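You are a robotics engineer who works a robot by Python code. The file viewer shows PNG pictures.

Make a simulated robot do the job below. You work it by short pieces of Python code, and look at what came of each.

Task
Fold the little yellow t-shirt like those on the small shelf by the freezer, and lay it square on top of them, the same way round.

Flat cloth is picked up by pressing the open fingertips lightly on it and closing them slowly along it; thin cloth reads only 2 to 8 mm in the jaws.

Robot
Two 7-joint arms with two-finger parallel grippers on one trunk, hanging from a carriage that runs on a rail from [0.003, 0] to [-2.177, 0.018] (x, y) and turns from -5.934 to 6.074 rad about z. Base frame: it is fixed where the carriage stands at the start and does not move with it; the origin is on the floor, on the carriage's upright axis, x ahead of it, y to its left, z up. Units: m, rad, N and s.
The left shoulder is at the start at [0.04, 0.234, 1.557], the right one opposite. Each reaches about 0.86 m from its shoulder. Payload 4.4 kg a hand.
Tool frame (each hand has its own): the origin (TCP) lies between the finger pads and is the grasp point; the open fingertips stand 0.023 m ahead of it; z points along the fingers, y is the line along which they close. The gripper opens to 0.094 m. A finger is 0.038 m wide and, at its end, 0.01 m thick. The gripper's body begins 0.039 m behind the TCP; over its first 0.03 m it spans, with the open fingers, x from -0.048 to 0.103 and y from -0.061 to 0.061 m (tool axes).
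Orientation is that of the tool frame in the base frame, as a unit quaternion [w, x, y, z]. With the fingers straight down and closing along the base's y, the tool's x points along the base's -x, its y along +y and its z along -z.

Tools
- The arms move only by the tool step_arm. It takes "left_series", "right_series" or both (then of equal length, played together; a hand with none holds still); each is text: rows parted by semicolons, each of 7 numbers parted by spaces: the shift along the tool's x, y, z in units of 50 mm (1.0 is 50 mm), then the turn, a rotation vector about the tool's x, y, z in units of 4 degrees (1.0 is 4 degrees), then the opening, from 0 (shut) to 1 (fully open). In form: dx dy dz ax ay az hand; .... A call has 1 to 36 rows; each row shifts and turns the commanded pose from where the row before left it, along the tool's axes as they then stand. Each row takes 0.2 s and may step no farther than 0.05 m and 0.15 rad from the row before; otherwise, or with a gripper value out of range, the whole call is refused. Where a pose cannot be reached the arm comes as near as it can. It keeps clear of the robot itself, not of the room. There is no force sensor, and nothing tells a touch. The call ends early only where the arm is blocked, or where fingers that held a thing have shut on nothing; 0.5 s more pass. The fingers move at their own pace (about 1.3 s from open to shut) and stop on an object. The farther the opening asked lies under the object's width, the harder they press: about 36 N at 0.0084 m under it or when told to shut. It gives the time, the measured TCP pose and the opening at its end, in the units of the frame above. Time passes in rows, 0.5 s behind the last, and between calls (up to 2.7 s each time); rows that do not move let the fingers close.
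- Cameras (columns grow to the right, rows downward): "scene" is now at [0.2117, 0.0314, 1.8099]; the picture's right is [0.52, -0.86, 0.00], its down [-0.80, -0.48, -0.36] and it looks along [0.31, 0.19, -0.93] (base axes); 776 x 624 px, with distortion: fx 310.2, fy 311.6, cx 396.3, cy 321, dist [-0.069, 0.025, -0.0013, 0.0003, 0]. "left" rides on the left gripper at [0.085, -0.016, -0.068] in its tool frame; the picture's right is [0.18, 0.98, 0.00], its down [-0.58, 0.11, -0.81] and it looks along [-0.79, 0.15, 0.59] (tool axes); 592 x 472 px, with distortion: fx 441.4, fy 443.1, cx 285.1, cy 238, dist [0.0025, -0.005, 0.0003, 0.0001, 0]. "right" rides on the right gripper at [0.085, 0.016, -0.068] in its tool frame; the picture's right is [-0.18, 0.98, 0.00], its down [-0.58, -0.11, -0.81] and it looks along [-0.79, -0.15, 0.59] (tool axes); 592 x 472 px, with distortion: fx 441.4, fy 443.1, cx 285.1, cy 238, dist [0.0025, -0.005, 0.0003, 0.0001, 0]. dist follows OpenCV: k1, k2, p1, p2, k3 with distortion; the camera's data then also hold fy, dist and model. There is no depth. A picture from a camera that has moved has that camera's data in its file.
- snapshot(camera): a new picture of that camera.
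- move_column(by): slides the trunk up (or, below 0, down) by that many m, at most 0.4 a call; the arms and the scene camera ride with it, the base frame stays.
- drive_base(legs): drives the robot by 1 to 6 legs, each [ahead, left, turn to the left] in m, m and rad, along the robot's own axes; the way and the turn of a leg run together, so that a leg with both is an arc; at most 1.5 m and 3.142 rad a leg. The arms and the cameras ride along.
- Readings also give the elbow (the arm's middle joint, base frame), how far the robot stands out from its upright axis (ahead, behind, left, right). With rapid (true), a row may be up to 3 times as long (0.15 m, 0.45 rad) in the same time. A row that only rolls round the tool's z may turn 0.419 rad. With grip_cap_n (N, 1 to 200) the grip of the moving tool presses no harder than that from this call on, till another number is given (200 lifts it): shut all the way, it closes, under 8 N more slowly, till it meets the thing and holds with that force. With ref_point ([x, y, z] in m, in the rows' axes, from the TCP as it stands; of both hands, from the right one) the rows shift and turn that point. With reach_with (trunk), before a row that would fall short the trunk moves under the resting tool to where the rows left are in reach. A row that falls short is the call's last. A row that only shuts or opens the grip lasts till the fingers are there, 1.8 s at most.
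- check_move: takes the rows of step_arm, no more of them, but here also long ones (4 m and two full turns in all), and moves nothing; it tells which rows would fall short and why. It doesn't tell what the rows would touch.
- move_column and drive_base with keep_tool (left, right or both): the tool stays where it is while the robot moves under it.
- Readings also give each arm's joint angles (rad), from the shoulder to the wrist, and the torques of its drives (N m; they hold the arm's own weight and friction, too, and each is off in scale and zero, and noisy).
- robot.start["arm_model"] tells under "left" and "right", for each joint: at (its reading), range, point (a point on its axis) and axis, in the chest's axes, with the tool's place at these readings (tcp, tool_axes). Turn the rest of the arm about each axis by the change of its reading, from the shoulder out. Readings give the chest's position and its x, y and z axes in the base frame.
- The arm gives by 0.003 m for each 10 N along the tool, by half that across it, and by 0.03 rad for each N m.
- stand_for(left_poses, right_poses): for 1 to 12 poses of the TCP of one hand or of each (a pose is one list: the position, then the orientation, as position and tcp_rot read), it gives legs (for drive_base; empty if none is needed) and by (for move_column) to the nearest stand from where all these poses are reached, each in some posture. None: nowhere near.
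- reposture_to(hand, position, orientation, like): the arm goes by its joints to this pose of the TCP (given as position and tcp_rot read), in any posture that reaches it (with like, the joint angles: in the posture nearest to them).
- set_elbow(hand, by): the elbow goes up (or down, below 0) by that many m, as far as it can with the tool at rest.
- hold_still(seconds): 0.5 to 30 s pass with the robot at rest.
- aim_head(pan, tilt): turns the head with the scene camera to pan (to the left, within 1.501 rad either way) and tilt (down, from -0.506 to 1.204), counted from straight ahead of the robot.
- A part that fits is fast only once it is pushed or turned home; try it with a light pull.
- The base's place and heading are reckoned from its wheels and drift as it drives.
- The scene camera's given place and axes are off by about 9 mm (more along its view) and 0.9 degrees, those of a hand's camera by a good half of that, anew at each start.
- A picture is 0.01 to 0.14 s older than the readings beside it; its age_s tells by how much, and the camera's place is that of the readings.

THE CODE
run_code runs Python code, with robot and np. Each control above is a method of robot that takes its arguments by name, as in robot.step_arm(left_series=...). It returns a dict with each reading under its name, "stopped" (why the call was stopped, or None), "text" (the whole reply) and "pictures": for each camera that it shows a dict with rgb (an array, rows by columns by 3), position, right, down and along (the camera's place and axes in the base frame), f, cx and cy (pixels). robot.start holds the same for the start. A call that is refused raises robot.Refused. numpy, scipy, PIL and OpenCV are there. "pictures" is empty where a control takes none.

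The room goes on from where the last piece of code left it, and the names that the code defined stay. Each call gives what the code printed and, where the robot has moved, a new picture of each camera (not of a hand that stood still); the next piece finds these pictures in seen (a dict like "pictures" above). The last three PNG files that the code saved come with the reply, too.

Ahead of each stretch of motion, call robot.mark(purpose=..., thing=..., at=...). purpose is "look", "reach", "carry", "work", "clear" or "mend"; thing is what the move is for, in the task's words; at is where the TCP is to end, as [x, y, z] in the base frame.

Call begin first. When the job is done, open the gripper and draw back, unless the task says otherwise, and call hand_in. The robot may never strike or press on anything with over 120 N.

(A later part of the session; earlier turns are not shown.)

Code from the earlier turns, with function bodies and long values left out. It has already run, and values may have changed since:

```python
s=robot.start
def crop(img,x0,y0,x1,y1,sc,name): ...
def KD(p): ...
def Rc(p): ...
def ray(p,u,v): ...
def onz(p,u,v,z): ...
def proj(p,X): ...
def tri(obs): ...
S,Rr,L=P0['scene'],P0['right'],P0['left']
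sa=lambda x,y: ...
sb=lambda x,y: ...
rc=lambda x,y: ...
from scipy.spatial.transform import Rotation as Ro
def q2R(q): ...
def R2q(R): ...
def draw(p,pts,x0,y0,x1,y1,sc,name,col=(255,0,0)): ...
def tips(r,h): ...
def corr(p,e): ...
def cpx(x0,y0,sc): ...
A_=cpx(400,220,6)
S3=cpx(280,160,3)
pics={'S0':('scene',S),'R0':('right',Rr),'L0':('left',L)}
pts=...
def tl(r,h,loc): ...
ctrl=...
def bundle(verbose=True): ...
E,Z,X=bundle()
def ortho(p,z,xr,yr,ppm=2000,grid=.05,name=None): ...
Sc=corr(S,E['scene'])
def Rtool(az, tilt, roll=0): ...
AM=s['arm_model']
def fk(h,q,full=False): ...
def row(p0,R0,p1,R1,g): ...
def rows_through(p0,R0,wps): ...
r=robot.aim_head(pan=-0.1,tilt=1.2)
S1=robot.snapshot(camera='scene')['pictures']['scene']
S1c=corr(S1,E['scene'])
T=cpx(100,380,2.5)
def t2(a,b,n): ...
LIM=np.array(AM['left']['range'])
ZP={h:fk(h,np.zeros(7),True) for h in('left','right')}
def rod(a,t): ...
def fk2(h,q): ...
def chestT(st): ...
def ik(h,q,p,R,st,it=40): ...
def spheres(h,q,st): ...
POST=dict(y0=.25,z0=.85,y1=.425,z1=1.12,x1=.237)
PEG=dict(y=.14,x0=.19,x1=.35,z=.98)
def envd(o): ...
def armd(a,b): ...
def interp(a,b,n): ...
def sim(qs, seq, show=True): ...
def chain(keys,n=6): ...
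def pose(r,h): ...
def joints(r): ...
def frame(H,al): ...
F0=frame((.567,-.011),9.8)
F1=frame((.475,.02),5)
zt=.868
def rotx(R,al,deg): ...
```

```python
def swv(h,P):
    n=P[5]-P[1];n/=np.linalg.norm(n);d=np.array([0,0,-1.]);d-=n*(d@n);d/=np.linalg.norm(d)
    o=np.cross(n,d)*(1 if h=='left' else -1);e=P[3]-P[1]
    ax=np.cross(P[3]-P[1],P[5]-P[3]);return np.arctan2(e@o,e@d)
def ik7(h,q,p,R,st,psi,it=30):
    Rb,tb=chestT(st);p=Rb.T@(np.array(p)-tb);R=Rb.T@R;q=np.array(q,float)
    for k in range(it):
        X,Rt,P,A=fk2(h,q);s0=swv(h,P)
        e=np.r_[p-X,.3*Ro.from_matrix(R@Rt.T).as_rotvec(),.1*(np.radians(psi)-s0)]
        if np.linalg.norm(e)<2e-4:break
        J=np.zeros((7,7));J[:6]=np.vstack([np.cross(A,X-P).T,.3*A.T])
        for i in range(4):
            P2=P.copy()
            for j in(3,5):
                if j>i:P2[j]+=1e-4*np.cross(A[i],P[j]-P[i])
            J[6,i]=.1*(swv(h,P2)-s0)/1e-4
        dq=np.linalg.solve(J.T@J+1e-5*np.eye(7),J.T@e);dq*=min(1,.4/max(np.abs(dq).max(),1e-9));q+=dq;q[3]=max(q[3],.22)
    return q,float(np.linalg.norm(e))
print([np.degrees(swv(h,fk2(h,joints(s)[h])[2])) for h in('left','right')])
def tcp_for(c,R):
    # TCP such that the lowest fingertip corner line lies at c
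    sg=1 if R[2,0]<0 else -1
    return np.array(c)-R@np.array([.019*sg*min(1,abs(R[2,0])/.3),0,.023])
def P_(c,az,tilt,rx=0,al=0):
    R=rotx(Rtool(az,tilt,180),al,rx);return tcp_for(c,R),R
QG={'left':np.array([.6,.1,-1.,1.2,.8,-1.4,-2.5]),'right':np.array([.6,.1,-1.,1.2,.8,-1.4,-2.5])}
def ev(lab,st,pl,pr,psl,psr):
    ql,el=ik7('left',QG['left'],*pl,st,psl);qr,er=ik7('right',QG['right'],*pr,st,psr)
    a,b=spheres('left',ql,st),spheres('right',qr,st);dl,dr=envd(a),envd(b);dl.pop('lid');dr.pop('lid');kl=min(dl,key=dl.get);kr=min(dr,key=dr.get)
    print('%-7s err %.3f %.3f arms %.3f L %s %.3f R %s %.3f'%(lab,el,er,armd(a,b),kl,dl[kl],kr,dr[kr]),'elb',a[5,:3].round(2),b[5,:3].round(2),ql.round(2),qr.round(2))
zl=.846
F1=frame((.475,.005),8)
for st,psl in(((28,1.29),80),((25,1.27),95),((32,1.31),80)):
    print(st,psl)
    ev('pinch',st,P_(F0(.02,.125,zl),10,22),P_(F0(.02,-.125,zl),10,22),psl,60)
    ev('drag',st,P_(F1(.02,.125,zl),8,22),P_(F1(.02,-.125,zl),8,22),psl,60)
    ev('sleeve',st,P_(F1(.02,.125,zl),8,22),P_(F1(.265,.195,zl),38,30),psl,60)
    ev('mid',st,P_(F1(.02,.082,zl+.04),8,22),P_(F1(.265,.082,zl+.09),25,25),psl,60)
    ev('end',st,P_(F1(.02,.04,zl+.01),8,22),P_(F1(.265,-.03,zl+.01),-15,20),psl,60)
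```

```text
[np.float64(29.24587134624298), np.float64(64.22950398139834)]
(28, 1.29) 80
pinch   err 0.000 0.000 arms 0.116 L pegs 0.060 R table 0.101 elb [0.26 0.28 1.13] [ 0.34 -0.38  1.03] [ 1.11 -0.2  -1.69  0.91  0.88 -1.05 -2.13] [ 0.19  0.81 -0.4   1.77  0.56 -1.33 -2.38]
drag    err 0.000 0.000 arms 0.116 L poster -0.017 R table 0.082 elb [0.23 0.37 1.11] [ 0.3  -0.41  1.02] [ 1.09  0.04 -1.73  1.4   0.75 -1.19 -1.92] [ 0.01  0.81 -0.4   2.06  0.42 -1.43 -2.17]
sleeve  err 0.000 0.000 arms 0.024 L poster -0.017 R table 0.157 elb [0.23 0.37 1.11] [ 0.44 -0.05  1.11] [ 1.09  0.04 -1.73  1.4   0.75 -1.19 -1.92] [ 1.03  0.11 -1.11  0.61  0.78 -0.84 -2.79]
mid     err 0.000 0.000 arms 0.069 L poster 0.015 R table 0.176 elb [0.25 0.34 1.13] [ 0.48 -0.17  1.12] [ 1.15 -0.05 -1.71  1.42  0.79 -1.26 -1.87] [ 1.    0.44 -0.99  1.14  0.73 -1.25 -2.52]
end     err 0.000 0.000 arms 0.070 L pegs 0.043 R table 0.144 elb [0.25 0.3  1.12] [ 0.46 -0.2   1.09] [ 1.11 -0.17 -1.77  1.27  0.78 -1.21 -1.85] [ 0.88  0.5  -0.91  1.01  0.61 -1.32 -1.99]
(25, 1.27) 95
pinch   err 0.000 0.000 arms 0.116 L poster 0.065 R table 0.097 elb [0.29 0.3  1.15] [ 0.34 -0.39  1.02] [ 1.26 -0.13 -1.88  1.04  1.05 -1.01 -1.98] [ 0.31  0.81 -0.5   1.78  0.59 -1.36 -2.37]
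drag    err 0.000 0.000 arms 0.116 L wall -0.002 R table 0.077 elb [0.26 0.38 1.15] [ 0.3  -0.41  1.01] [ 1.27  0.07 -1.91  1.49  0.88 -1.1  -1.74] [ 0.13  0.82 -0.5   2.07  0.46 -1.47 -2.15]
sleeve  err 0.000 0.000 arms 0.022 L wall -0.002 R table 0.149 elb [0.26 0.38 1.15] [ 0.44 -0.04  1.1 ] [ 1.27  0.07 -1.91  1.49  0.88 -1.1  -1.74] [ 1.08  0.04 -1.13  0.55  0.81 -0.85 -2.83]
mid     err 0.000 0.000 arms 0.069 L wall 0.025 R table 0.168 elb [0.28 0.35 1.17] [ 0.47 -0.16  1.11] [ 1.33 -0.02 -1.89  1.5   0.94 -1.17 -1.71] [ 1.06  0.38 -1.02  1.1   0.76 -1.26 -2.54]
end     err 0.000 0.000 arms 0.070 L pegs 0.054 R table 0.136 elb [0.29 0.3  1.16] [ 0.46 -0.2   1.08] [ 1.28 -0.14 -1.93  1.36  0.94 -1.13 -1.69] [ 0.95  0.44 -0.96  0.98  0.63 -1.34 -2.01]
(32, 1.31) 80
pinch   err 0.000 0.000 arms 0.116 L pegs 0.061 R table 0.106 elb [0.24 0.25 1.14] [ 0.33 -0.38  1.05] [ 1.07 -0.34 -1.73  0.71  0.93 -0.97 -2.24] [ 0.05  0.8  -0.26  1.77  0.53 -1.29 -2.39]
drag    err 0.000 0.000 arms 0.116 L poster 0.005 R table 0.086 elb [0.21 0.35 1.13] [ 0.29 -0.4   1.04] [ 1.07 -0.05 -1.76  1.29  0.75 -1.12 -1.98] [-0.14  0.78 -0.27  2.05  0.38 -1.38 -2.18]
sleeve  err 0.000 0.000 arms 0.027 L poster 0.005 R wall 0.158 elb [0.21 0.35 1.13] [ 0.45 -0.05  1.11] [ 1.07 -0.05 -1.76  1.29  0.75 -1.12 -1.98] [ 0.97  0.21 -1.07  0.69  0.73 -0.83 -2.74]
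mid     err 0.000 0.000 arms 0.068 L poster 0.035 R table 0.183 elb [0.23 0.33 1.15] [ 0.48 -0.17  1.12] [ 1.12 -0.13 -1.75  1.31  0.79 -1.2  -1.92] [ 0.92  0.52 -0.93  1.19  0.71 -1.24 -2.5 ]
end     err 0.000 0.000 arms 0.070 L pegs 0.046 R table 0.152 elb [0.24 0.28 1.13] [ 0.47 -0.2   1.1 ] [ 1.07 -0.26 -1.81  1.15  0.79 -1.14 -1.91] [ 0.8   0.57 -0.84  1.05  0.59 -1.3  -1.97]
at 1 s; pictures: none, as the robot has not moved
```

```python
for H,al in(((.49,0.0),8),((.46,0.0),8)):
  F1=frame(H,al)
  for st in((-5,1.30),(-10,1.26)):
    print('LEFT FOLD',H,st)
    ev('pinch',st,P_(F0(.02,.125,zl),10,22),P_(F0(.02,-.125,zl),10,22),60,70)
    ev('start',st,P_(F1(.265,.195,zl),30,25),P_(F1(.02,.125,zl),12,25),75,70)
    ev('mid',st,P_(F1(.265,.082,zl+.09),5,30),P_(F1(.02,.082,zl+.04),12,25),75,70)
    ev('end',st,P_(F1(.265,-.03,zl+.01),-5,35),P_(F1(.02,.04,zl+.01),12,25,15,al),75,70)
  for st in((-25,1.27),):
    print('RIGHT FOLD',H,st)
    ev('start',st,P_(F1(.265,-.195,zl),-22,30),P_(F1(.02,-.125,zl),8,25),75,70)
    ev('mid',st,P_(F1(.265,-.082,zl+.09),0,25),P_(F1(.02,-.082,zl+.04),8,25),75,70)
    ev('end',st,P_(F1(.265,.03,zl+.015),25,20),P_(F1(.02,-.04,zl+.01),8,25),75,70)
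```

```text
LEFT FOLD (0.49, 0.0) (-5, 1.3)
pinch   err 0.000 0.000 arms 0.116 L poster 0.008 R table 0.128 elb [0.31 0.36 1.05] [ 0.32 -0.35  1.1 ] [ 0.72  0.49 -1.08  1.55  0.49 -1.4  -1.97] [ 0.96  0.31 -1.34  1.21  0.77 -1.09 -2.44]
start   err 0.000 0.000 arms 0.056 L wall 0.064 R pegs 0.015 elb [0.38 0.31 1.13] [ 0.33 -0.19  1.09] [ 1.04  0.37 -1.27  0.76  0.75 -1.07 -1.99] [ 0.99 -0.12 -1.64  1.22  0.6  -1.22 -1.91]
mid     err 0.000 0.000 arms 0.050 L wall 0.077 R pegs 0.060 elb [0.4  0.3  1.16] [ 0.34 -0.24  1.11] [ 1.16  0.34 -1.33  0.99  0.78 -1.09 -2.22] [ 1.02  0.01 -1.57  1.42  0.62 -1.31 -1.93]
end     err 0.000 0.000 arms 0.018 L pegs 0.106 R table 0.080 elb [0.39 0.13 1.15] [ 0.32 -0.31  1.08] [ 1.13 -0.11 -1.41  0.27  0.88 -0.66 -2.5 ] [ 0.95  0.2  -1.53  1.49  0.67 -1.   -1.96]
LEFT FOLD (0.49, 0.0) (-10, 1.26)
pinch   err 0.000 0.000 arms 0.116 L poster -0.006 R table 0.117 elb [0.33 0.37 1.02] [ 0.31 -0.35  1.08] [ 0.68  0.6  -0.98  1.71  0.52 -1.51 -1.94] [ 1.04  0.22 -1.37  1.2   0.83 -1.14 -2.47]
start   err 0.000 0.000 arms 0.056 L wall 0.023 R pegs 0.015 elb [0.39 0.35 1.1 ] [ 0.32 -0.19  1.07] [ 1.01  0.58 -1.2   1.04  0.73 -1.21 -1.91] [ 1.04 -0.2  -1.63  1.24  0.65 -1.27 -1.96]
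mid     err 0.000 0.000 arms 0.050 L wall 0.050 R pegs 0.059 elb [0.42 0.32 1.13] [ 0.33 -0.24  1.09] [ 1.16  0.52 -1.27  1.19  0.78 -1.2  -2.16] [ 1.08 -0.07 -1.56  1.42  0.68 -1.36 -1.98]
end     err 0.000 0.000 arms 0.014 L pegs 0.090 R table 0.080 elb [0.42 0.21 1.1 ] [ 0.31 -0.31  1.06] [ 1.12  0.22 -1.37  0.82  0.7  -0.91 -2.24] [ 1.01  0.12 -1.53  1.5   0.74 -1.06 -2.  ]
RIGHT FOLD (0.49, 0.0) (-25, 1.27)
start   err 0.004 0.000 arms 0.001 L pegs 0.156 R table 0.088 elb [ 0.42 -0.02  1.15] [ 0.23 -0.35  1.08] [ 1.21 -0.12 -1.32  0.22  1.23 -0.65 -3.01] [ 1.02  0.05 -1.52  1.31  0.73 -1.13 -2.35]
mid     err 0.000 0.000 arms 0.066 L pegs 0.144 R table 0.107 elb [0.49 0.2  1.15] [ 0.25 -0.34  1.09] [ 1.17  0.51 -1.26  1.06  0.85 -1.25 -2.12] [ 1.07 -0.01 -1.53  1.38  0.74 -1.23 -2.26]
end     err 0.000 0.000 arms 0.075 L wall 0.114 R table 0.088 elb [0.47 0.26 1.11] [ 0.25 -0.3   1.08] [ 1.    0.64 -1.16  1.08  0.81 -1.3  -1.81] [ 1.04 -0.11 -1.59  1.28  0.7  -1.19 -2.21]
LEFT FOLD (0.46, 0.0) (-5, 1.3)
pinch   err 0.000 0.000 arms 0.116 L poster 0.008 R table 0.128 elb [0.31 0.36 1.05] [ 0.32 -0.35  1.1 ] [ 0.72  0.49 -1.08  1.55  0.49 -1.4  -1.97] [ 0.96  0.31 -1.34  1.21  0.77 -1.09 -2.44]
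start   err 0.000 0.000 arms 0.056 L wall 0.028 R pegs -0.006 elb [0.37 0.35 1.12] [ 0.33 -0.2   1.09] [ 0.99  0.47 -1.26  0.99  0.69 -1.15 -1.89] [ 0.97 -0.1  -1.67  1.33  0.57 -1.28 -1.84]
mid     err 0.000 0.000 arms 0.049 L wall 0.049 R pegs 0.047 elb [0.39 0.33 1.15] [ 0.34 -0.25  1.1 ] [ 1.12  0.42 -1.33  1.17  0.73 -1.16 -2.12] [ 1.01  0.03 -1.6   1.52  0.6  -1.36 -1.86]
end     err 0.000 0.000 arms 0.014 L pegs 0.097 R table 0.055 elb [0.39 0.2  1.13] [ 0.31 -0.32  1.08] [ 1.08  0.09 -1.43  0.73  0.67 -0.83 -2.22] [ 0.93  0.23 -1.56  1.59  0.61 -1.04 -1.88]
LEFT FOLD (0.46, 0.0) (-10, 1.26)
pinch   err 0.000 0.000 arms 0.116 L poster -0.006 R table 0.117 elb [0.33 0.37 1.02] [ 0.31 -0.35  1.08] [ 0.68  0.6  -0.98  1.71  0.52 -1.51 -1.94] [ 1.04  0.22 -1.37  1.2   0.83 -1.14 -2.47]
start   err 0.000 0.000 arms 0.055 L wall -0.003 R pegs -0.006 elb [0.38 0.38 1.09] [ 0.32 -0.2   1.07] [ 0.96  0.65 -1.18  1.21  0.7  -1.27 -1.84] [ 1.02 -0.17 -1.65  1.35  0.62 -1.32 -1.88]
mid     err 0.000 0.000 arms 0.049 L wall 0.028 R pegs 0.047 elb [0.41 0.35 1.13] [ 0.33 -0.25  1.08] [ 1.13  0.57 -1.27  1.35  0.75 -1.26 -2.08] [ 1.07 -0.05 -1.59  1.52  0.66 -1.41 -1.91]
end     err 0.000 0.000 arms 0.013 L pegs 0.096 R table 0.055 elb [0.42 0.25 1.09] [ 0.3  -0.32  1.06] [ 1.09  0.29 -1.37  1.02  0.63 -0.99 -2.13] [ 1.    0.15 -1.56  1.61  0.69 -1.1  -1.92]
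RIGHT FOLD (0.46, 0.0) (-25, 1.27)
start   err 0.000 0.000 arms 0.037 L pegs 0.107 R table 0.067 elb [0.46 0.1  1.11] [ 0.22 -0.37  1.07] [ 1.12  0.21 -1.34  0.67  0.86 -0.86 -2.47] [ 1.    0.11 -1.54  1.45  0.68 -1.18 -2.28]
mid     err 0.000 0.000 arms 0.066 L pegs 0.143 R table 0.082 elb [0.49 0.22 1.14] [ 0.24 -0.35  1.09] [ 1.14  0.56 -1.26  1.22  0.82 -1.31 -2.03] [ 1.06  0.04 -1.55  1.51  0.71 -1.28 -2.19]
end     err 0.000 0.000 arms 0.075 L wall 0.091 R table 0.061 elb [0.46 0.28 1.1 ] [ 0.25 -0.32  1.08] [ 0.95  0.69 -1.15  1.24  0.78 -1.36 -1.73] [ 1.02 -0.06 -1.61  1.42  0.66 -1.24 -2.13]
at 1 s; pictures: none, as the robot has not moved
```

```python
CMD={h:[*pose(s,h),1.0] for h in('left','right')}
LAST=[s]
def resync(r):
    for h in('left','right'): CMD[h][0],CMD[h][1]=pose(r,h)
def brief(r):
    print('t',r.get('time_s'),'stopped',r.get('stopped'),'base',r.get('robot x, y, heading'),'chest',r.get('chest position'))
    for h in('left','right'):
        p,R=pose(r,h);print(h,p,'dev mm',((p-CMD[h][0])*1000).round(1),'deg %.2f'%np.degrees(Ro.from_matrix(CMD[h][1].T@R).magnitude()),'w',r[h+'_gripper_width'],'elb',r[h+'_elbow'],'\n   q',r[h+'_joint angles'],'tau',r[h+'_joint torques'])
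def series(left,right):
    kw={}
    for h,w in(('left',left),('right',right)):
        if w: kw[h+'_series']=rows_through(CMD[h][0],CMD[h][1],w)
    return kw
def chk(left=None,right=None):
    t=robot.check_move(**series(left,right))['text'];print('check:',t);return t
def go(left=None,right=None,quiet=False,**k):
    r=robot.step_arm(**series(left,right),**k)
    for h,w in(('left',left),('right',right)):
        if w: CMD[h]=[np.array(w[-1][0],float),w[-1][1],w[-1][2]]
    LAST[0]=r
    if not quiet: brief(r)
    if r['stopped']: print('STOPPED',r['text'])
    return r
def ease(n,k=.5):
    f=np.linspace(0,1,n+1)[1:];return (1-k)*f+k*(.5-.5*np.cos(np.pi*f))
def stand(r): return (np.degrees(r['robot x, y, heading'][2]),r['chest position'][2])
def simw(left,right,st=None,every=4):
    r=LAST[0];st=st or stand(r);n=len(left or right)
    seq=[(str(i) if i%every==0 or i==n-1 else '',st,left[i][:2] if left else None,right[i][:2] if right else None) for i in range(n)]
    q,o=sim(joints(r),seq);print('worst',o[:,:2].max(0),o[:,2:].min(0));return q
W=.094
dz=.157
tl_=P_(F0(.015,.129,.93+dz),9.8,20);tr_=P_(F0(.015,-.129,.93+dz),9.8,20)
n=25;Lw=[];Rw=[]
for f,g in zip(ease(n,.15),ease(n,1)):
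    Lw.append((CMD['left'][0]*(1-g)+tl_[0]*g,Rtool(9.8*f,20*g,180*f),1+(0.042/W-1)*f))
    Rw.append((CMD['right'][0]*(1-g)+tr_[0]*g,Rtool(9.8*f,20*g,-180*f),1+(0.042/W-1)*f))
simw(Lw,Rw);t=chk(Lw,Rw)
```

```text
0       err 0.000 0.000 arms 0.345 L wall 0.003 R table 0.244 elb [0.23 0.37 1.26] [ 0.25 -0.45  1.33] [ 0.5  0.4 -0.3  1.5  0.5 -1.9  0.2] [ 0.7  0.7 -1.   1.7  0.9 -1.6  0.7]
4       err 0.000 0.000 arms 0.345 L wall -0.010 R table 0.247 elb [0.23 0.39 1.27] [ 0.26 -0.45  1.34] [ 0.5  0.4 -0.4  1.5  0.6 -1.8 -0.2] [ 0.7  0.7 -1.1  1.7  0.9 -1.5  0.3]
8       err 0.000 0.000 arms 0.322 L wall -0.012 R table 0.255 elb [0.24 0.39 1.28] [ 0.28 -0.43  1.35] [ 0.5  0.5 -0.6  1.5  0.6 -1.7 -0.5] [ 0.8  0.6 -1.2  1.6  0.9 -1.4 -0.3]
12      err 0.000 0.000 arms 0.256 L wall -0.006 R table 0.267 elb [0.25 0.38 1.28] [ 0.31 -0.41  1.36] [ 0.6  0.5 -0.7  1.5  0.6 -1.6 -0.9] [ 0.9  0.6 -1.3  1.5  0.9 -1.3 -0.8]
16      err 0.000 0.000 arms 0.194 L wall 0.007 R table 0.282 elb [0.27 0.37 1.29] [ 0.33 -0.39  1.37] [ 0.7  0.4 -0.9  1.5  0.6 -1.5 -1.3] [ 1.   0.5 -1.5  1.4  0.9 -1.1 -1.3]
20      err 0.000 0.000 arms 0.147 L wall 0.018 R lid 0.292 elb [0.29 0.36 1.3 ] [ 0.35 -0.37  1.39] [ 0.7  0.4 -1.1  1.5  0.5 -1.4 -1.6] [ 1.1  0.5 -1.6  1.3  0.9 -1.  -1.8]
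24      err 0.000 0.000 arms 0.124 L wall 0.019 R lid 0.294 elb [0.3  0.36 1.32] [ 0.36 -0.36  1.4 ] [ 0.8  0.4 -1.2  1.4  0.6 -1.3 -2. ] [ 1.1  0.4 -1.7  1.3  0.9 -0.9 -2.2]
worst [0.     0.0002] [ 0.124  -0.0128  0.2444]
check: every row is in reach
at 1 s; pictures: scene
```

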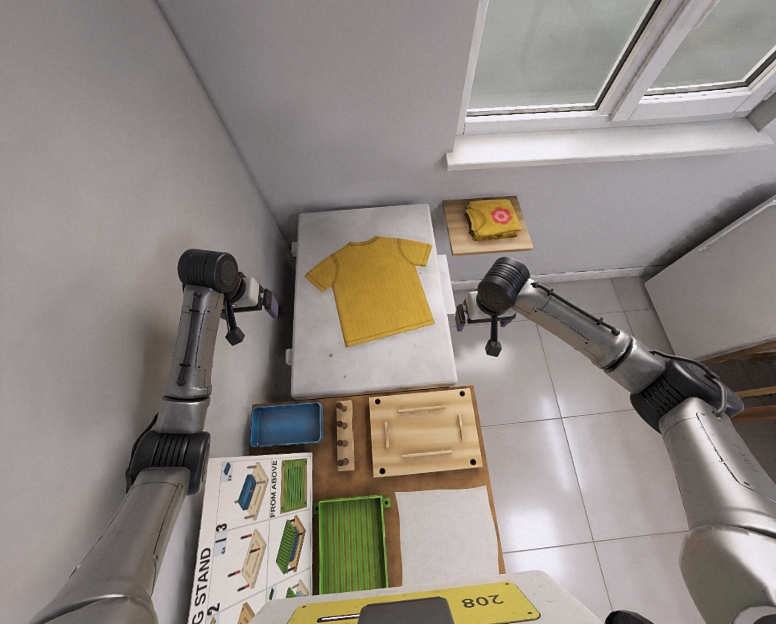

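```python
n=29;Lw=[];Rw=[]
pL0,pR0=CMD['left'][0].copy(),CMD['right'][0].copy()
sm=lambda x:(lambda c:c*c*(3-2*c))(np.clip(x,0,1))
for i in range(1,n+1):
    f=i/n;g=sm(i/11);fl=np.clip((i-6)/23,0,1);tt=sm((i-12)/17)
    p=pL0*(1-g)+tl_[0]*g;p[2]=pL0[2]+(tl_[0][2]-pL0[2])*sm(f)
    Lw.append((p,Rtool(9.8*fl,20*tt,180*fl),1+(0.042/W-1)*f))
    p=pR0+(tr_[0]-pR0)*sm(f)
    Rw.append((p,Rtool(9.8*f,20*tt,-180*f),1+(0.042/W-1)*f))
simw(Lw,Rw)
robot.mark(purpose="reach",thing="hem corners of the yellow t-shirt",at=[float(v) for v in tl_[0]])
r=go(Lw[:13],Rw[:13])
```

```text
0       err 0.000 0.000 arms 0.345 L wall 0.010 R table 0.244 elb [0.23 0.36 1.26] [ 0.25 -0.45  1.33] [ 0.5  0.4 -0.3  1.5  0.5 -1.9  0.3] [ 0.7  0.7 -1.   1.7  0.9 -1.6  0.7]
4       err 0.000 0.000 arms 0.317 L wall 0.056 R table 0.247 elb [0.25 0.32 1.26] [ 0.26 -0.44  1.34] [ 0.5  0.3 -0.4  1.5  0.4 -1.9  0.3] [ 0.7  0.7 -1.1  1.7  0.9 -1.5  0.3]
8       err 0.000 0.000 arms 0.217 L wall 0.096 R table 0.252 elb [0.28 0.28 1.27] [ 0.28 -0.43  1.35] [ 0.6  0.2 -0.5  1.4  0.4 -1.8  0.1] [ 0.8  0.6 -1.2  1.6  1.  -1.5 -0.2]
12      err 0.000 0.000 arms 0.180 L wall 0.088 R table 0.262 elb [0.29 0.29 1.28] [ 0.31 -0.41  1.36] [ 0.7  0.2 -0.7  1.3  0.5 -1.7 -0.3] [ 0.9  0.6 -1.3  1.5  1.  -1.4 -0.6]
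16      err 0.000 0.000 arms 0.161 L wall 0.067 R table 0.274 elb [0.29 0.31 1.29] [ 0.32 -0.39  1.36] [ 0.7  0.3 -0.8  1.3  0.6 -1.6 -0.8] [ 1.   0.5 -1.3  1.4  1.  -1.3 -1.1]
20      err 0.000 0.000 arms 0.147 L wall 0.045 R table 0.286 elb [0.29 0.33 1.29] [ 0.34 -0.37  1.37] [ 0.7  0.3 -1.   1.4  0.6 -1.5 -1.2] [ 1.   0.5 -1.4  1.3  1.  -1.2 -1.5]
24      err 0.000 0.000 arms 0.136 L wall 0.027 R lid 0.292 elb [0.3  0.35 1.31] [ 0.34 -0.37  1.38] [ 0.8  0.4 -1.1  1.4  0.6 -1.4 -1.6] [ 1.   0.4 -1.5  1.3  0.9 -1.1 -1.9]
28      err 0.000 0.000 arms 0.124 L wall 0.017 R lid 0.294 elb [0.31 0.36 1.32] [ 0.35 -0.36  1.39] [ 0.8  0.4 -1.3  1.4  0.6 -1.3 -2. ] [ 1.1  0.4 -1.6  1.3  0.9 -1.  -2.3]
worst [0.0002 0.0002] [0.124  0.0102 0.2444]
t 4.7 stopped None base [0.0014, -0.0002, 0.0] chest [-0.0001, -0.0, 1.5566]
left [0.5694 0.1208 1.1507] dev mm [-0.3  0.4  0. ] deg 0.11 w 0.0711 elb [0.289, 0.287, 1.28] 
   q [0.667, 0.192, -0.67, 1.312, 0.536, -1.749, -0.321] tau [26.16, -0.54, 6.07, 9.18, 0.09, 0.05, -0.07]
right [ 0.5372 -0.185   1.1293] dev mm [-0.4  0.5 -0.3] deg 0.29 w 0.0711 elb [0.305, -0.406, 1.353] 
   q [0.887, 0.555, -1.255, 1.452, 1.009, -1.433, -0.639] tau [20.55, 5.22, 5.9, 3.97, -0.54, -0.16, 0.24]
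at 5 s; pictures: scene, right, left
```

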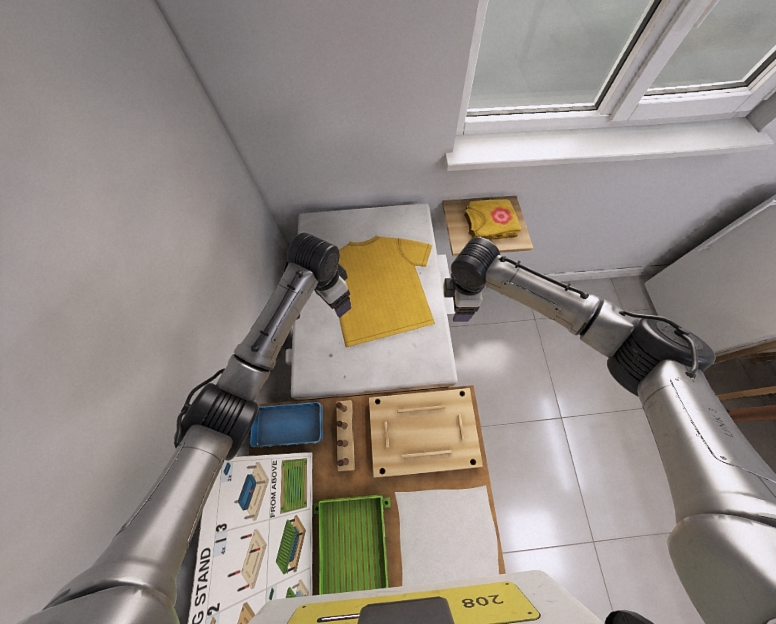

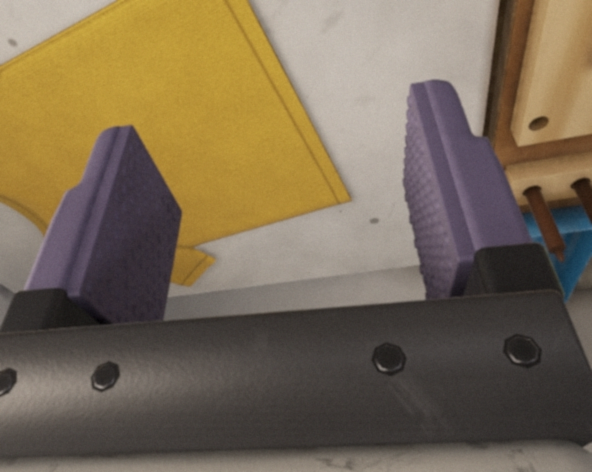

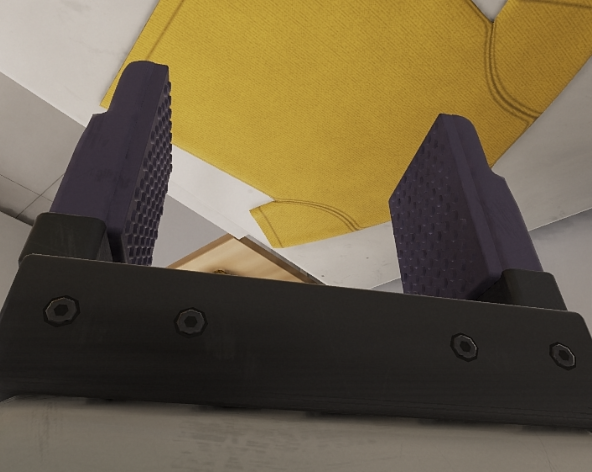

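```python
R1_,L1_=seen['right'],seen['left']
pics['R1']=('right',R1_);pics['L1']=('left',L1_);pics['S1']=('scene',S1)
Er=lambda:(E['scene'],E['left'],E['right'])
for k,c in(('R1','right'),('L1','left')):
    p=corr(pics[k][1],E[c]);print(k,{n:proj(p,X[n])[0].round(1) for n in('Lhem','Rhem','Lpit','Rpit','Lsb','Lst','Rsb','Rst','spot')})
crop(R1_['rgb'],160,150,592,310,3,'a.png');crop(L1_['rgb'],230,0,592,270,4,'b.png')
F1=frame((.475,.015),6)
for cz in(1.43,1.40,1.37):
    print(cz)
    tl_=P_(F0(.022,.129,.93+1.5566-cz),9.8,0);tr_=P_(F0(.015,-.129,.93+1.5566-cz),9.8,20)
    a=(CMD['left'][0],CMD['left'][1]);b=(CMD['right'][0],CMD['right'][1])
    keys=[('now',(0,1.5566),a,b),('above',(0,1.5566),tl_,tr_),
    ('lower',(0,cz),P_(F0(.022,.129,.93),9.8,0),P_(F0(.015,-.129,.93),9.8,20)),
    ('pinch',(0,cz),P_(F0(.022,.11,zl),9.8,0),P_(F0(.015,-.11,zl),9.8,20)),
    ('drag',(0,cz),P_(F1(.022,.11,zl),6,0),P_(F1(.015,-.11,zl),6,20))]
    sim(joints(r),chain(keys,12))
```

```text
R1 {'Lhem': array([352.3, 198.8]), 'Rhem': array([216.4, -59.1]), 'Lpit': array([193.4, 246.1]), 'Rpit': array([-7.9, 65.5]), 'Lsb': array([216.2, 257.5]), 'Lst': array([189.9, 285.2]), 'Rsb': array([-37.1,  22. ]), 'Rst': array([-161.4,    8.4]), 'spot': array([10., 39.])}
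L1 {'Lhem': array([ 278.5, -217.7]), 'Rhem': array([ 97.7, 106.4]), 'Lpit': array([490.7,  17.9]), 'Rpit': array([274.7, 200.2]), 'Lsb': array([523.2, -27.7]), 'Lst': array([632.2, -12.1]), 'Rsb': array([249.2, 210.1]), 'Rst': array([273.9, 247.9]), 'spot': array([249.3, 191.5])}
1.43
now     err 0.000 0.000 arms 0.180 L wall 0.089 R table 0.262 elb [0.29 0.29 1.28] [ 0.3  -0.41  1.35] [ 0.7  0.2 -0.7  1.3  0.5 -1.7 -0.3] [ 0.9  0.6 -1.3  1.5  1.  -1.4 -0.6]
above   err 0.000 0.000 arms 0.125 L wall 0.060 R lid 0.264 elb [0.31 0.32 1.31] [ 0.35 -0.35  1.38] [ 0.8  0.3 -1.1  1.1  0.8 -1.4 -2.2] [ 1.   0.4 -1.6  1.2  0.9 -0.9 -2.3]
lower   err 0.000 0.000 arms 0.125 L wall 0.060 R lid 0.137 elb [0.31 0.32 1.19] [ 0.35 -0.35  1.25] [ 0.8  0.3 -1.1  1.1  0.8 -1.4 -2.2] [ 1.   0.4 -1.6  1.2  0.9 -0.9 -2.3]
pinch   err 0.000 0.000 arms 0.087 L lid 0.052 R lid 0.053 elb [0.31 0.25 1.17] [ 0.34 -0.29  1.21] [ 0.8  0.1 -1.1  0.7  0.8 -1.2 -2.4] [ 0.9  0.2 -1.6  0.8  0.9 -0.7 -2.4]
drag    err 0.000 0.000 arms 0.087 L poster 0.030 R lid 0.054 elb [0.26 0.34 1.15] [ 0.31 -0.34  1.19] [ 0.6  0.4 -1.2  1.2  0.8 -1.3 -2.2] [ 0.9  0.4 -1.7  1.3  0.6 -0.9 -1.9]
1.4
now     err 0.000 0.000 arms 0.180 L wall 0.089 R table 0.262 elb [0.29 0.29 1.28] [ 0.3  -0.41  1.35] [ 0.7  0.2 -0.7  1.3  0.5 -1.7 -0.3] [ 0.9  0.6 -1.3  1.5  1.  -1.4 -0.6]
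above   err 0.000 0.000 arms 0.125 L wall 0.049 R lid 0.294 elb [0.32 0.33 1.32] [ 0.35 -0.36  1.39] [ 0.8  0.3 -1.1  1.2  0.9 -1.5 -2.2] [ 1.1  0.4 -1.6  1.3  0.9 -1.  -2.3]
lower   err 0.000 0.000 arms 0.125 L wall 0.049 R lid 0.137 elb [0.32 0.33 1.16] [ 0.35 -0.36  1.23] [ 0.8  0.3 -1.1  1.2  0.9 -1.5 -2.2] [ 1.1  0.4 -1.6  1.3  0.9 -1.  -2.3]
pinch   err 0.000 0.000 arms 0.087 L lid 0.052 R lid 0.054 elb [0.32 0.27 1.15] [ 0.34 -0.31  1.19] [ 0.8  0.2 -1.1  0.9  0.8 -1.3 -2.3] [ 1.   0.3 -1.6  1.   0.9 -0.8 -2.3]
drag    err 0.000 0.000 arms 0.087 L poster 0.008 R lid 0.054 elb [0.27 0.35 1.12] [ 0.32 -0.35  1.17] [ 0.7  0.4 -1.2  1.3  0.8 -1.4 -2.2] [ 0.9  0.4 -1.7  1.4  0.6 -1.  -1.9]
1.37
now     err 0.000 0.000 arms 0.180 L wall 0.089 R table 0.262 elb [0.29 0.29 1.28] [ 0.3  -0.41  1.35] [ 0.7  0.2 -0.7  1.3  0.5 -1.7 -0.3] [ 0.9  0.6 -1.3  1.5  1.  -1.4 -0.6]
above   err 0.000 0.000 arms 0.125 L wall 0.040 R table 0.320 elb [0.32 0.33 1.33] [ 0.35 -0.37  1.4 ] [ 0.9  0.3 -1.1  1.3  0.9 -1.5 -2.2] [ 1.1  0.5 -1.6  1.3  0.9 -1.  -2.3]
lower   err 0.000 0.000 arms 0.125 L wall 0.040 R lid 0.137 elb [0.32 0.33 1.14] [ 0.35 -0.37  1.22] [ 0.9  0.3 -1.1  1.3  0.9 -1.5 -2.2] [ 1.1  0.5 -1.6  1.3  0.9 -1.  -2.3]
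pinch   err 0.000 0.000 arms 0.087 L lid 0.052 R lid 0.054 elb [0.32 0.29 1.12] [ 0.35 -0.33  1.17] [ 0.8  0.2 -1.1  1.   0.8 -1.4 -2.3] [ 1.   0.3 -1.6  1.1  0.9 -0.9 -2.3]
drag    err 0.000 0.000 arms 0.087 L poster -0.008 R lid 0.054 elb [0.27 0.36 1.1 ] [ 0.32 -0.36  1.16] [ 0.7  0.4 -1.2  1.4  0.8 -1.4 -2.1] [ 0.9  0.4 -1.6  1.5  0.6 -1.1 -1.9]
at 5 s; pictures: a.png, b.png
```

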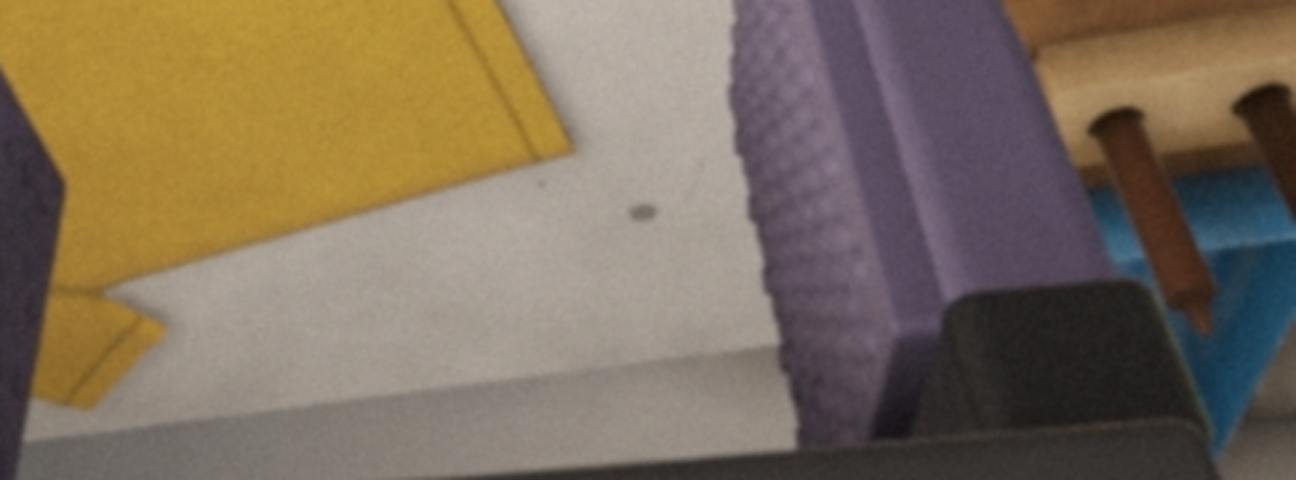

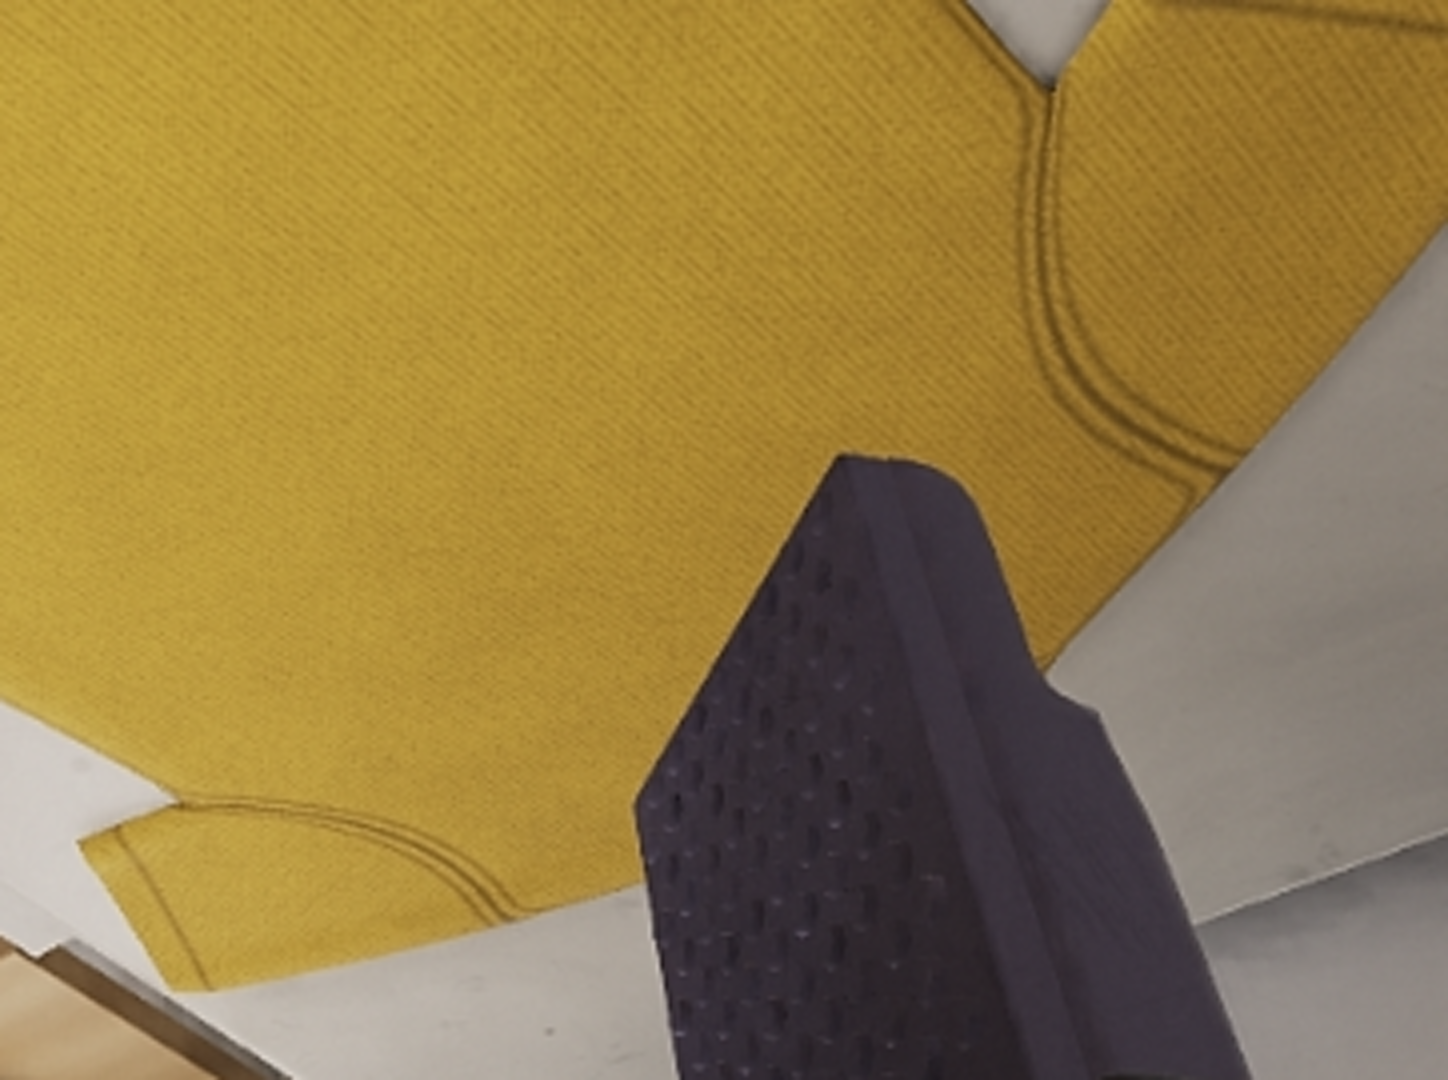

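```python
a3=cpx(160,150,3);b4=cpx(230,0,4)
pts['Lhem'][1]['R1']=a3(574,151);pts['Lpit'][1]['R1']=a3(108,292);pts['Lsb'][1]['R1']=a3(168,329);pts['Lst'][1]['R1']=a3(88,409)
pts['Lpit'][1]['L1']=b4(1052,91);pts['Rpit'][1]['L1']=b4(183,803);pts['Rsb'][1]['L1']=b4(78,842);pts['Rst'][1]['L1']=b4(180,992)
pts['spot']=('f',{**pts['spot'][1],'L1':b4(78,766)});pts['spot2'][1]['L1']=b4(549,1031)
pts['spot3']=('f',{'S0':A_(44,695),'R1':a3(642,212)})
pts['peg']=(None,{'R1':a3(1205,335),'S0':S3(325,661)})
E,Z,X=bundle()
cz=1.43
tl_=P_(F0(.022,.129,.925+1.5566-cz),9.8,0);tr_=P_(F0(.015,-.129,.925+1.5566-cz),9.8,20)
pL0,pR0=CMD['left'][0].copy(),CMD['right'][0].copy();g0=CMD['left'][2]
fl0=7/23;f0=13/29;n=17;Lw=[];Rw=[]
for f in ease(n,.1):
    fl=fl0+(1-fl0)*f;fr=f0+(1-f0)*f;g=g0+(.042/W-g0)*f
    Lw.append((pL0+(tl_[0]-pL0)*sm(f),Rtool(9.8*fl,0,180*fl),g))
    Rw.append((pR0+(tr_[0]-pR0)*sm(f),Rtool(9.8*fr,20*sm(f),-180*fr),g))
r=go(Lw,Rw)
```

```text
cost 640.2132549256826 186 102 {'scene': array([ 0.0069,  0.0076,  0.0195,  0.0237, -0.0084,  0.0058]), 'left': array([ 0.0042,  0.0009, -0.0086, -0.0255, -0.0481,  0.0094]), 'right': array([ 0.0012, -0.0009, -0.0049, -0.0124,  0.0051, -0.0133])} {'f': np.float64(0.8619415375762791), 's': np.float64(0.8108766557628347), 't': np.float64(0.846815420455603), 'c': np.float64(0.8649415375762791)} [0.0019 0.0045 0.0049]
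Rst [ 0.8721 -0.1961  0.8749]
Rsb [ 0.7904 -0.1623  0.8732]
Rhem [ 0.5861 -0.1618  0.8638]
Rpit [ 0.8003 -0.1253  0.871 ]
spot [ 0.7692 -0.1399  0.8683]
spot2 [ 1.0599 -0.1806  0.8251]
Lst [0.8093 0.2599 0.8692]
Lsb [0.74   0.2008 0.8676]
Lpit [0.7585 0.1663 0.8685]
fzR [ 1.0881 -0.2087  0.8607]
fzL [1.0986 0.2811 0.8639]
shNL [ 0.883  -0.278   0.8098]
shFL [ 1.1439 -0.2808  0.811 ]
shFR [ 1.143  -0.5923  0.8115]
flower [ 1.0105 -0.4848  0.8474]
nkN [ 0.9561 -0.3547  0.8459]
nkF [ 1.0488 -0.3514  0.8472]
fzNL [0.3974 0.2943 0.8619]
fzNR [ 0.3894 -0.196   0.8621]
shNR [ 0.8828 -0.5913  0.8113]
Lhem [0.5407 0.1281 0.863 ]
nL [0.9378 0.0981 0.8649]
nR [0.9555 0.002  0.8649]
shL [0.889  0.1654 0.8649]
shR [ 0.9315 -0.0772  0.8649]
spot3 [0.519  0.1773 0.8601]
peg [0.3485 0.1408 0.9695]
t 8.9 stopped None base [0.0014, -0.0002, 0.0] chest [-0.0, -0.0001, 1.5558]
left [0.5667 0.1193 1.0745] dev mm [-0.  -0.6 -0.1] deg 0.18 w 0.0409 elb [0.314, 0.313, 1.311] 
   q [0.805, 0.286, -1.121, 1.121, 0.841, -1.405, -2.243] tau [28.44, -0.33, 8.02, 6.16, 0.01, -0.02, 0.05]
right [ 0.614  -0.1342  1.0799] dev mm [ 0.4 -0.3  0.2] deg 0.17 w 0.0417 elb [0.347, -0.349, 1.371] 
   q [1.033, 0.394, -1.607, 1.169, 0.904, -0.909, -2.306] tau [22.71, 2.83, 5.38, 2.13, -0.7, 0.09, 0.25]
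at 9 s; pictures: scene, right, left
```

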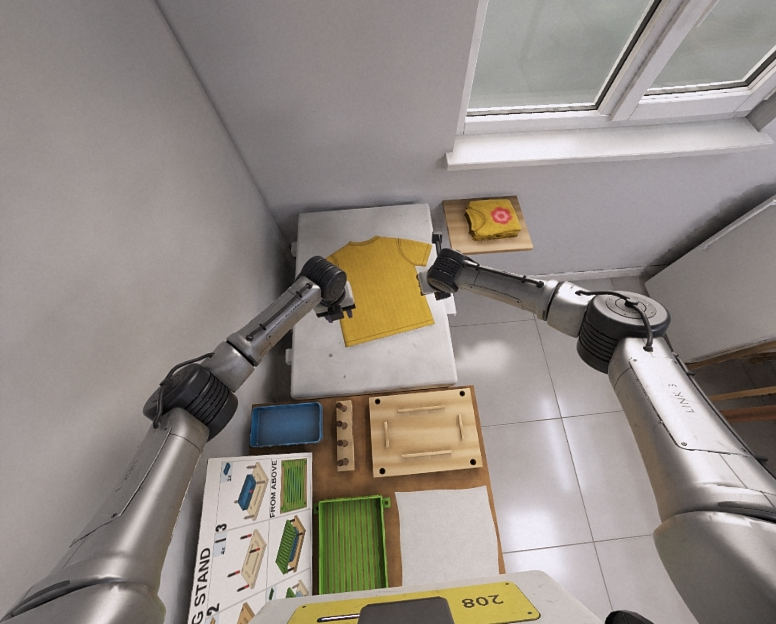

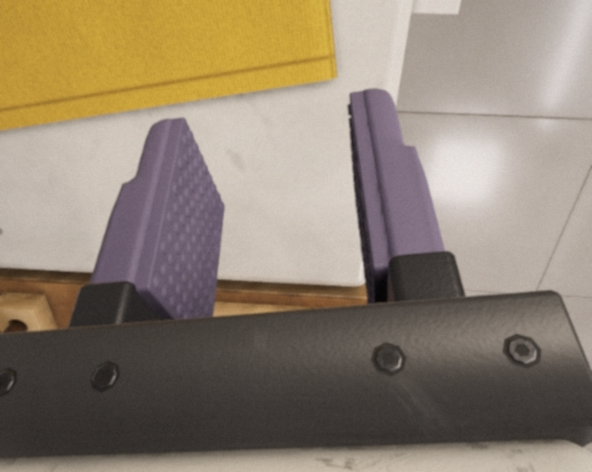

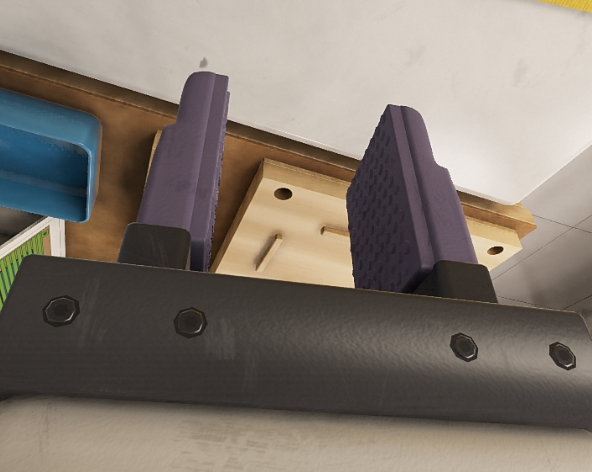

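```python
del pts['spot2'][1]['L1']
pics['R2']=('right',seen['right']);pics['L2']=('left',seen['left'])
pts['Rhem'][1]['R2']=(335.5,77.5)
pts['spot4']=('f',{'S0':A_(43,846),'L2':(204,62.5)})
pts['hole1']=(None,{'S0':S3(422,722),'L2':(283,193.5)})
pts['hole2']=(None,{'S0':S3(655,863),'L2':(495.5,250.5)})
E,Z,X=bundle()
r=robot.move_column(by=-0.126);LAST[0]=r
for h in CMD: CMD[h][0]=CMD[h][0]+[0,0,-.126]
brief(r)
for k,c in(('R3','right'),('L3','left'),('S3','scene')):
    pics[k]=(c,robot.snapshot(camera=c)['pictures'][c])
```

```text
cost 32.3070427445446 199 111 {'scene': array([ 0.0028, -0.0035,  0.0124,  0.0149, -0.0105,  0.0092]), 'left': array([-0.0013,  0.0037, -0.0038, -0.0026, -0.005 , -0.0117]), 'right': array([ 0.0025, -0.0005, -0.0027, -0.0021,  0.0011, -0.0024])} {'f': np.float64(0.8474986543583454), 's': np.float64(0.7921684217530564), 't': np.float64(0.8292414559876756), 'c': np.float64(0.8504986543583454)} [0.0017 0.0046 0.0049]
Rst [ 0.8995 -0.1951  0.8494]
Rsb [ 0.8106 -0.1597  0.8515]
Rhem [ 0.592  -0.1582  0.8498]
Rpit [ 0.8195 -0.1211  0.8502]
spot [ 0.7869 -0.1363  0.8482]
spot2 [ 1.0134 -0.1922  0.8467]
Lst [0.8182 0.273  0.8501]
Lsb [0.7465 0.21   0.8523]
Lpit [0.7656 0.1773 0.8519]
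fzR [ 1.0971 -0.2099  0.847 ]
fzL [1.1032 0.3047 0.8476]
shNL [ 0.895  -0.2807  0.7918]
shFL [ 1.1592 -0.2852  0.7927]
shFR [ 1.1563 -0.6042  0.7915]
flower [ 1.0236 -0.4942  0.8285]
nkN [ 0.9677 -0.3599  0.8292]
nkF [ 1.0621 -0.357   0.83  ]
fzNL [0.3966 0.3113 0.8472]
fzNR [ 0.3912 -0.2005  0.8474]
shNR [ 0.893  -0.6022  0.7927]
Lhem [0.5418 0.1364 0.8504]
nL [0.948  0.1035 0.8505]
nR [0.9658 0.0055 0.8505]
shL [0.8986 0.1723 0.8505]
shR [ 0.9414 -0.0752  0.8505]
spot3 [0.5199 0.1866 0.8475]
peg [0.3476 0.1483 0.9636]
spot4 [0.448  0.1436 0.8468]
hole1 [0.3583 0.0464 0.8713]
hole2 [ 0.3549 -0.2045  0.8699]
t 11.0 stopped None base [0.0015, -0.0002, 0.0] chest [0.0002, -0.0, 1.4312]
left [0.5669 0.12   0.9491] dev mm [0.2 0.1 0.5] deg 0.18 w 0.0409 elb [0.314, 0.313, 1.186] 
   q [0.805, 0.286, -1.122, 1.119, 0.843, -1.401, -2.243] tau [27.26, -0.08, 7.79, 6.06, 0.0, 0.12, -0.06]
right [ 0.6141 -0.1341  0.9548] dev mm [ 0.5 -0.2  1.1] deg 0.18 w 0.0417 elb [0.348, -0.349, 1.248] 
   q [1.038, 0.394, -1.623, 1.169, 0.911, -0.902, -2.297] tau [22.75, 2.48, 4.9, 1.77, -0.62, 0.23, 0.14]
at 11 s; pictures: scene, right, left
```

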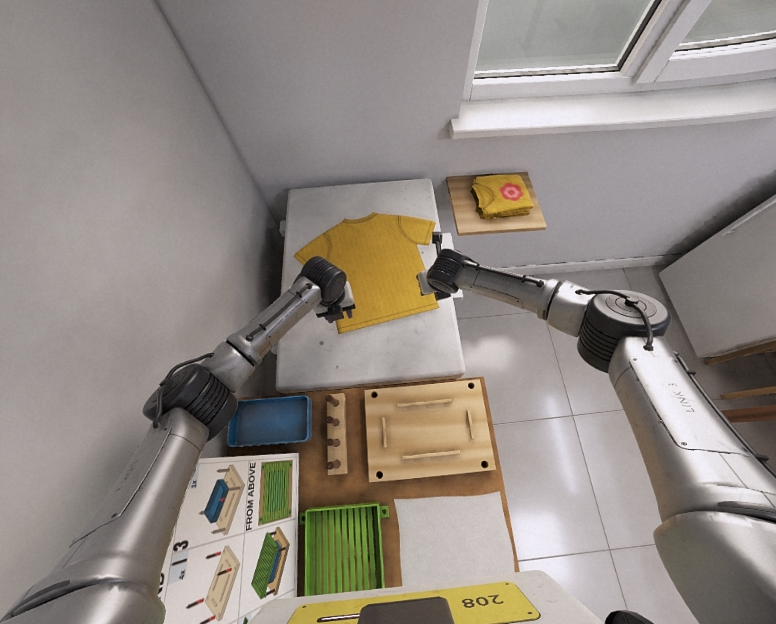

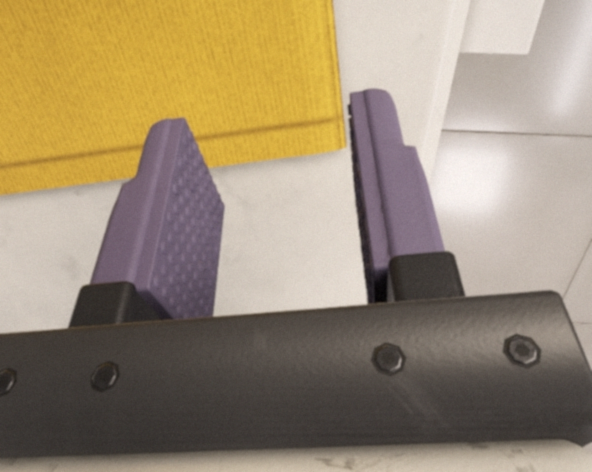

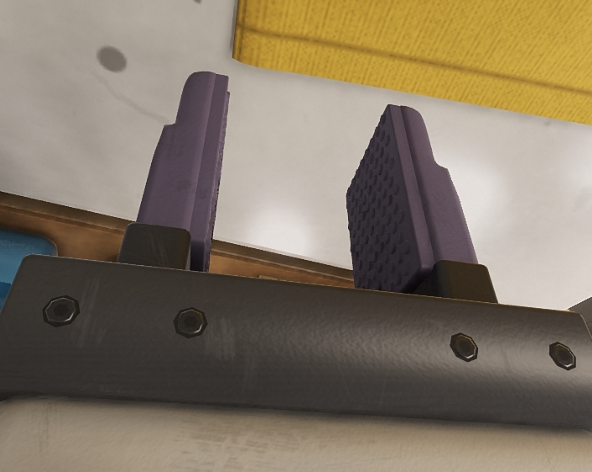

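```python
pts['Rhem'][1]['R3']=(345.5,147.5);pts['Lhem'][1]['L3']=(232,62);pts['spot3'][1]['L3']=(111.5,58.5)
r3=LAST[0]
wl=r3['left_gripper_width']/2;wr=r3['right_gripper_width']/2
ctrl+=[('L3',tl(r3,'left',[.019,-wl,.023]),(228,75),4),('L3',tl(r3,'left',[.019,wl,.023]),(389,105),4),('L3',tl(r3,'left',[-.019,wl,.023]),(346,195),4),
('R3',tl(r3,'right',[.019,wr,.023]),(351,92),4),('R3',tl(r3,'right',[.019,-wr,.023]),(184,118),4),('R3',tl(r3,'right',[-.019,-wr,.023]),(224,205),4)]
E,Z,X=bundle(False);print(E,Z);print({k:X[k] for k in('Lhem','Rhem','spot3','spot4')})
S3p=pics['S3'][1]
crop(S3p['rgb'],150,360,530,624,3.5,'a.png');crop(S1['rgb'],150,360,530,624,3.5,'b.png');crop(S3p['rgb'],270,160,560,350,4.5,'c.png')
```

```text
{'scene': array([ 0.0028, -0.0028,  0.0121,  0.0155, -0.0105,  0.0078]), 'left': array([-0.0023,  0.0041, -0.0045, -0.003 , -0.0029, -0.0113]), 'right': array([ 0.002 , -0.001 , -0.0025, -0.005 ,  0.0033, -0.0026])} {'f': np.float64(0.8490517199387787), 's': np.float64(0.7948923220658808), 't': np.float64(0.8314986285883228), 'c': np.float64(0.8520517199387787)}
{'Lhem': array([0.5402, 0.1365, 0.8528]), 'Rhem': array([ 0.5918, -0.1584,  0.8517]), 'spot3': array([0.52  , 0.1855, 0.8488]), 'spot4': array([0.4482, 0.1439, 0.8479])}
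at 11 s; pictures: a.png, b.png, c.png
```

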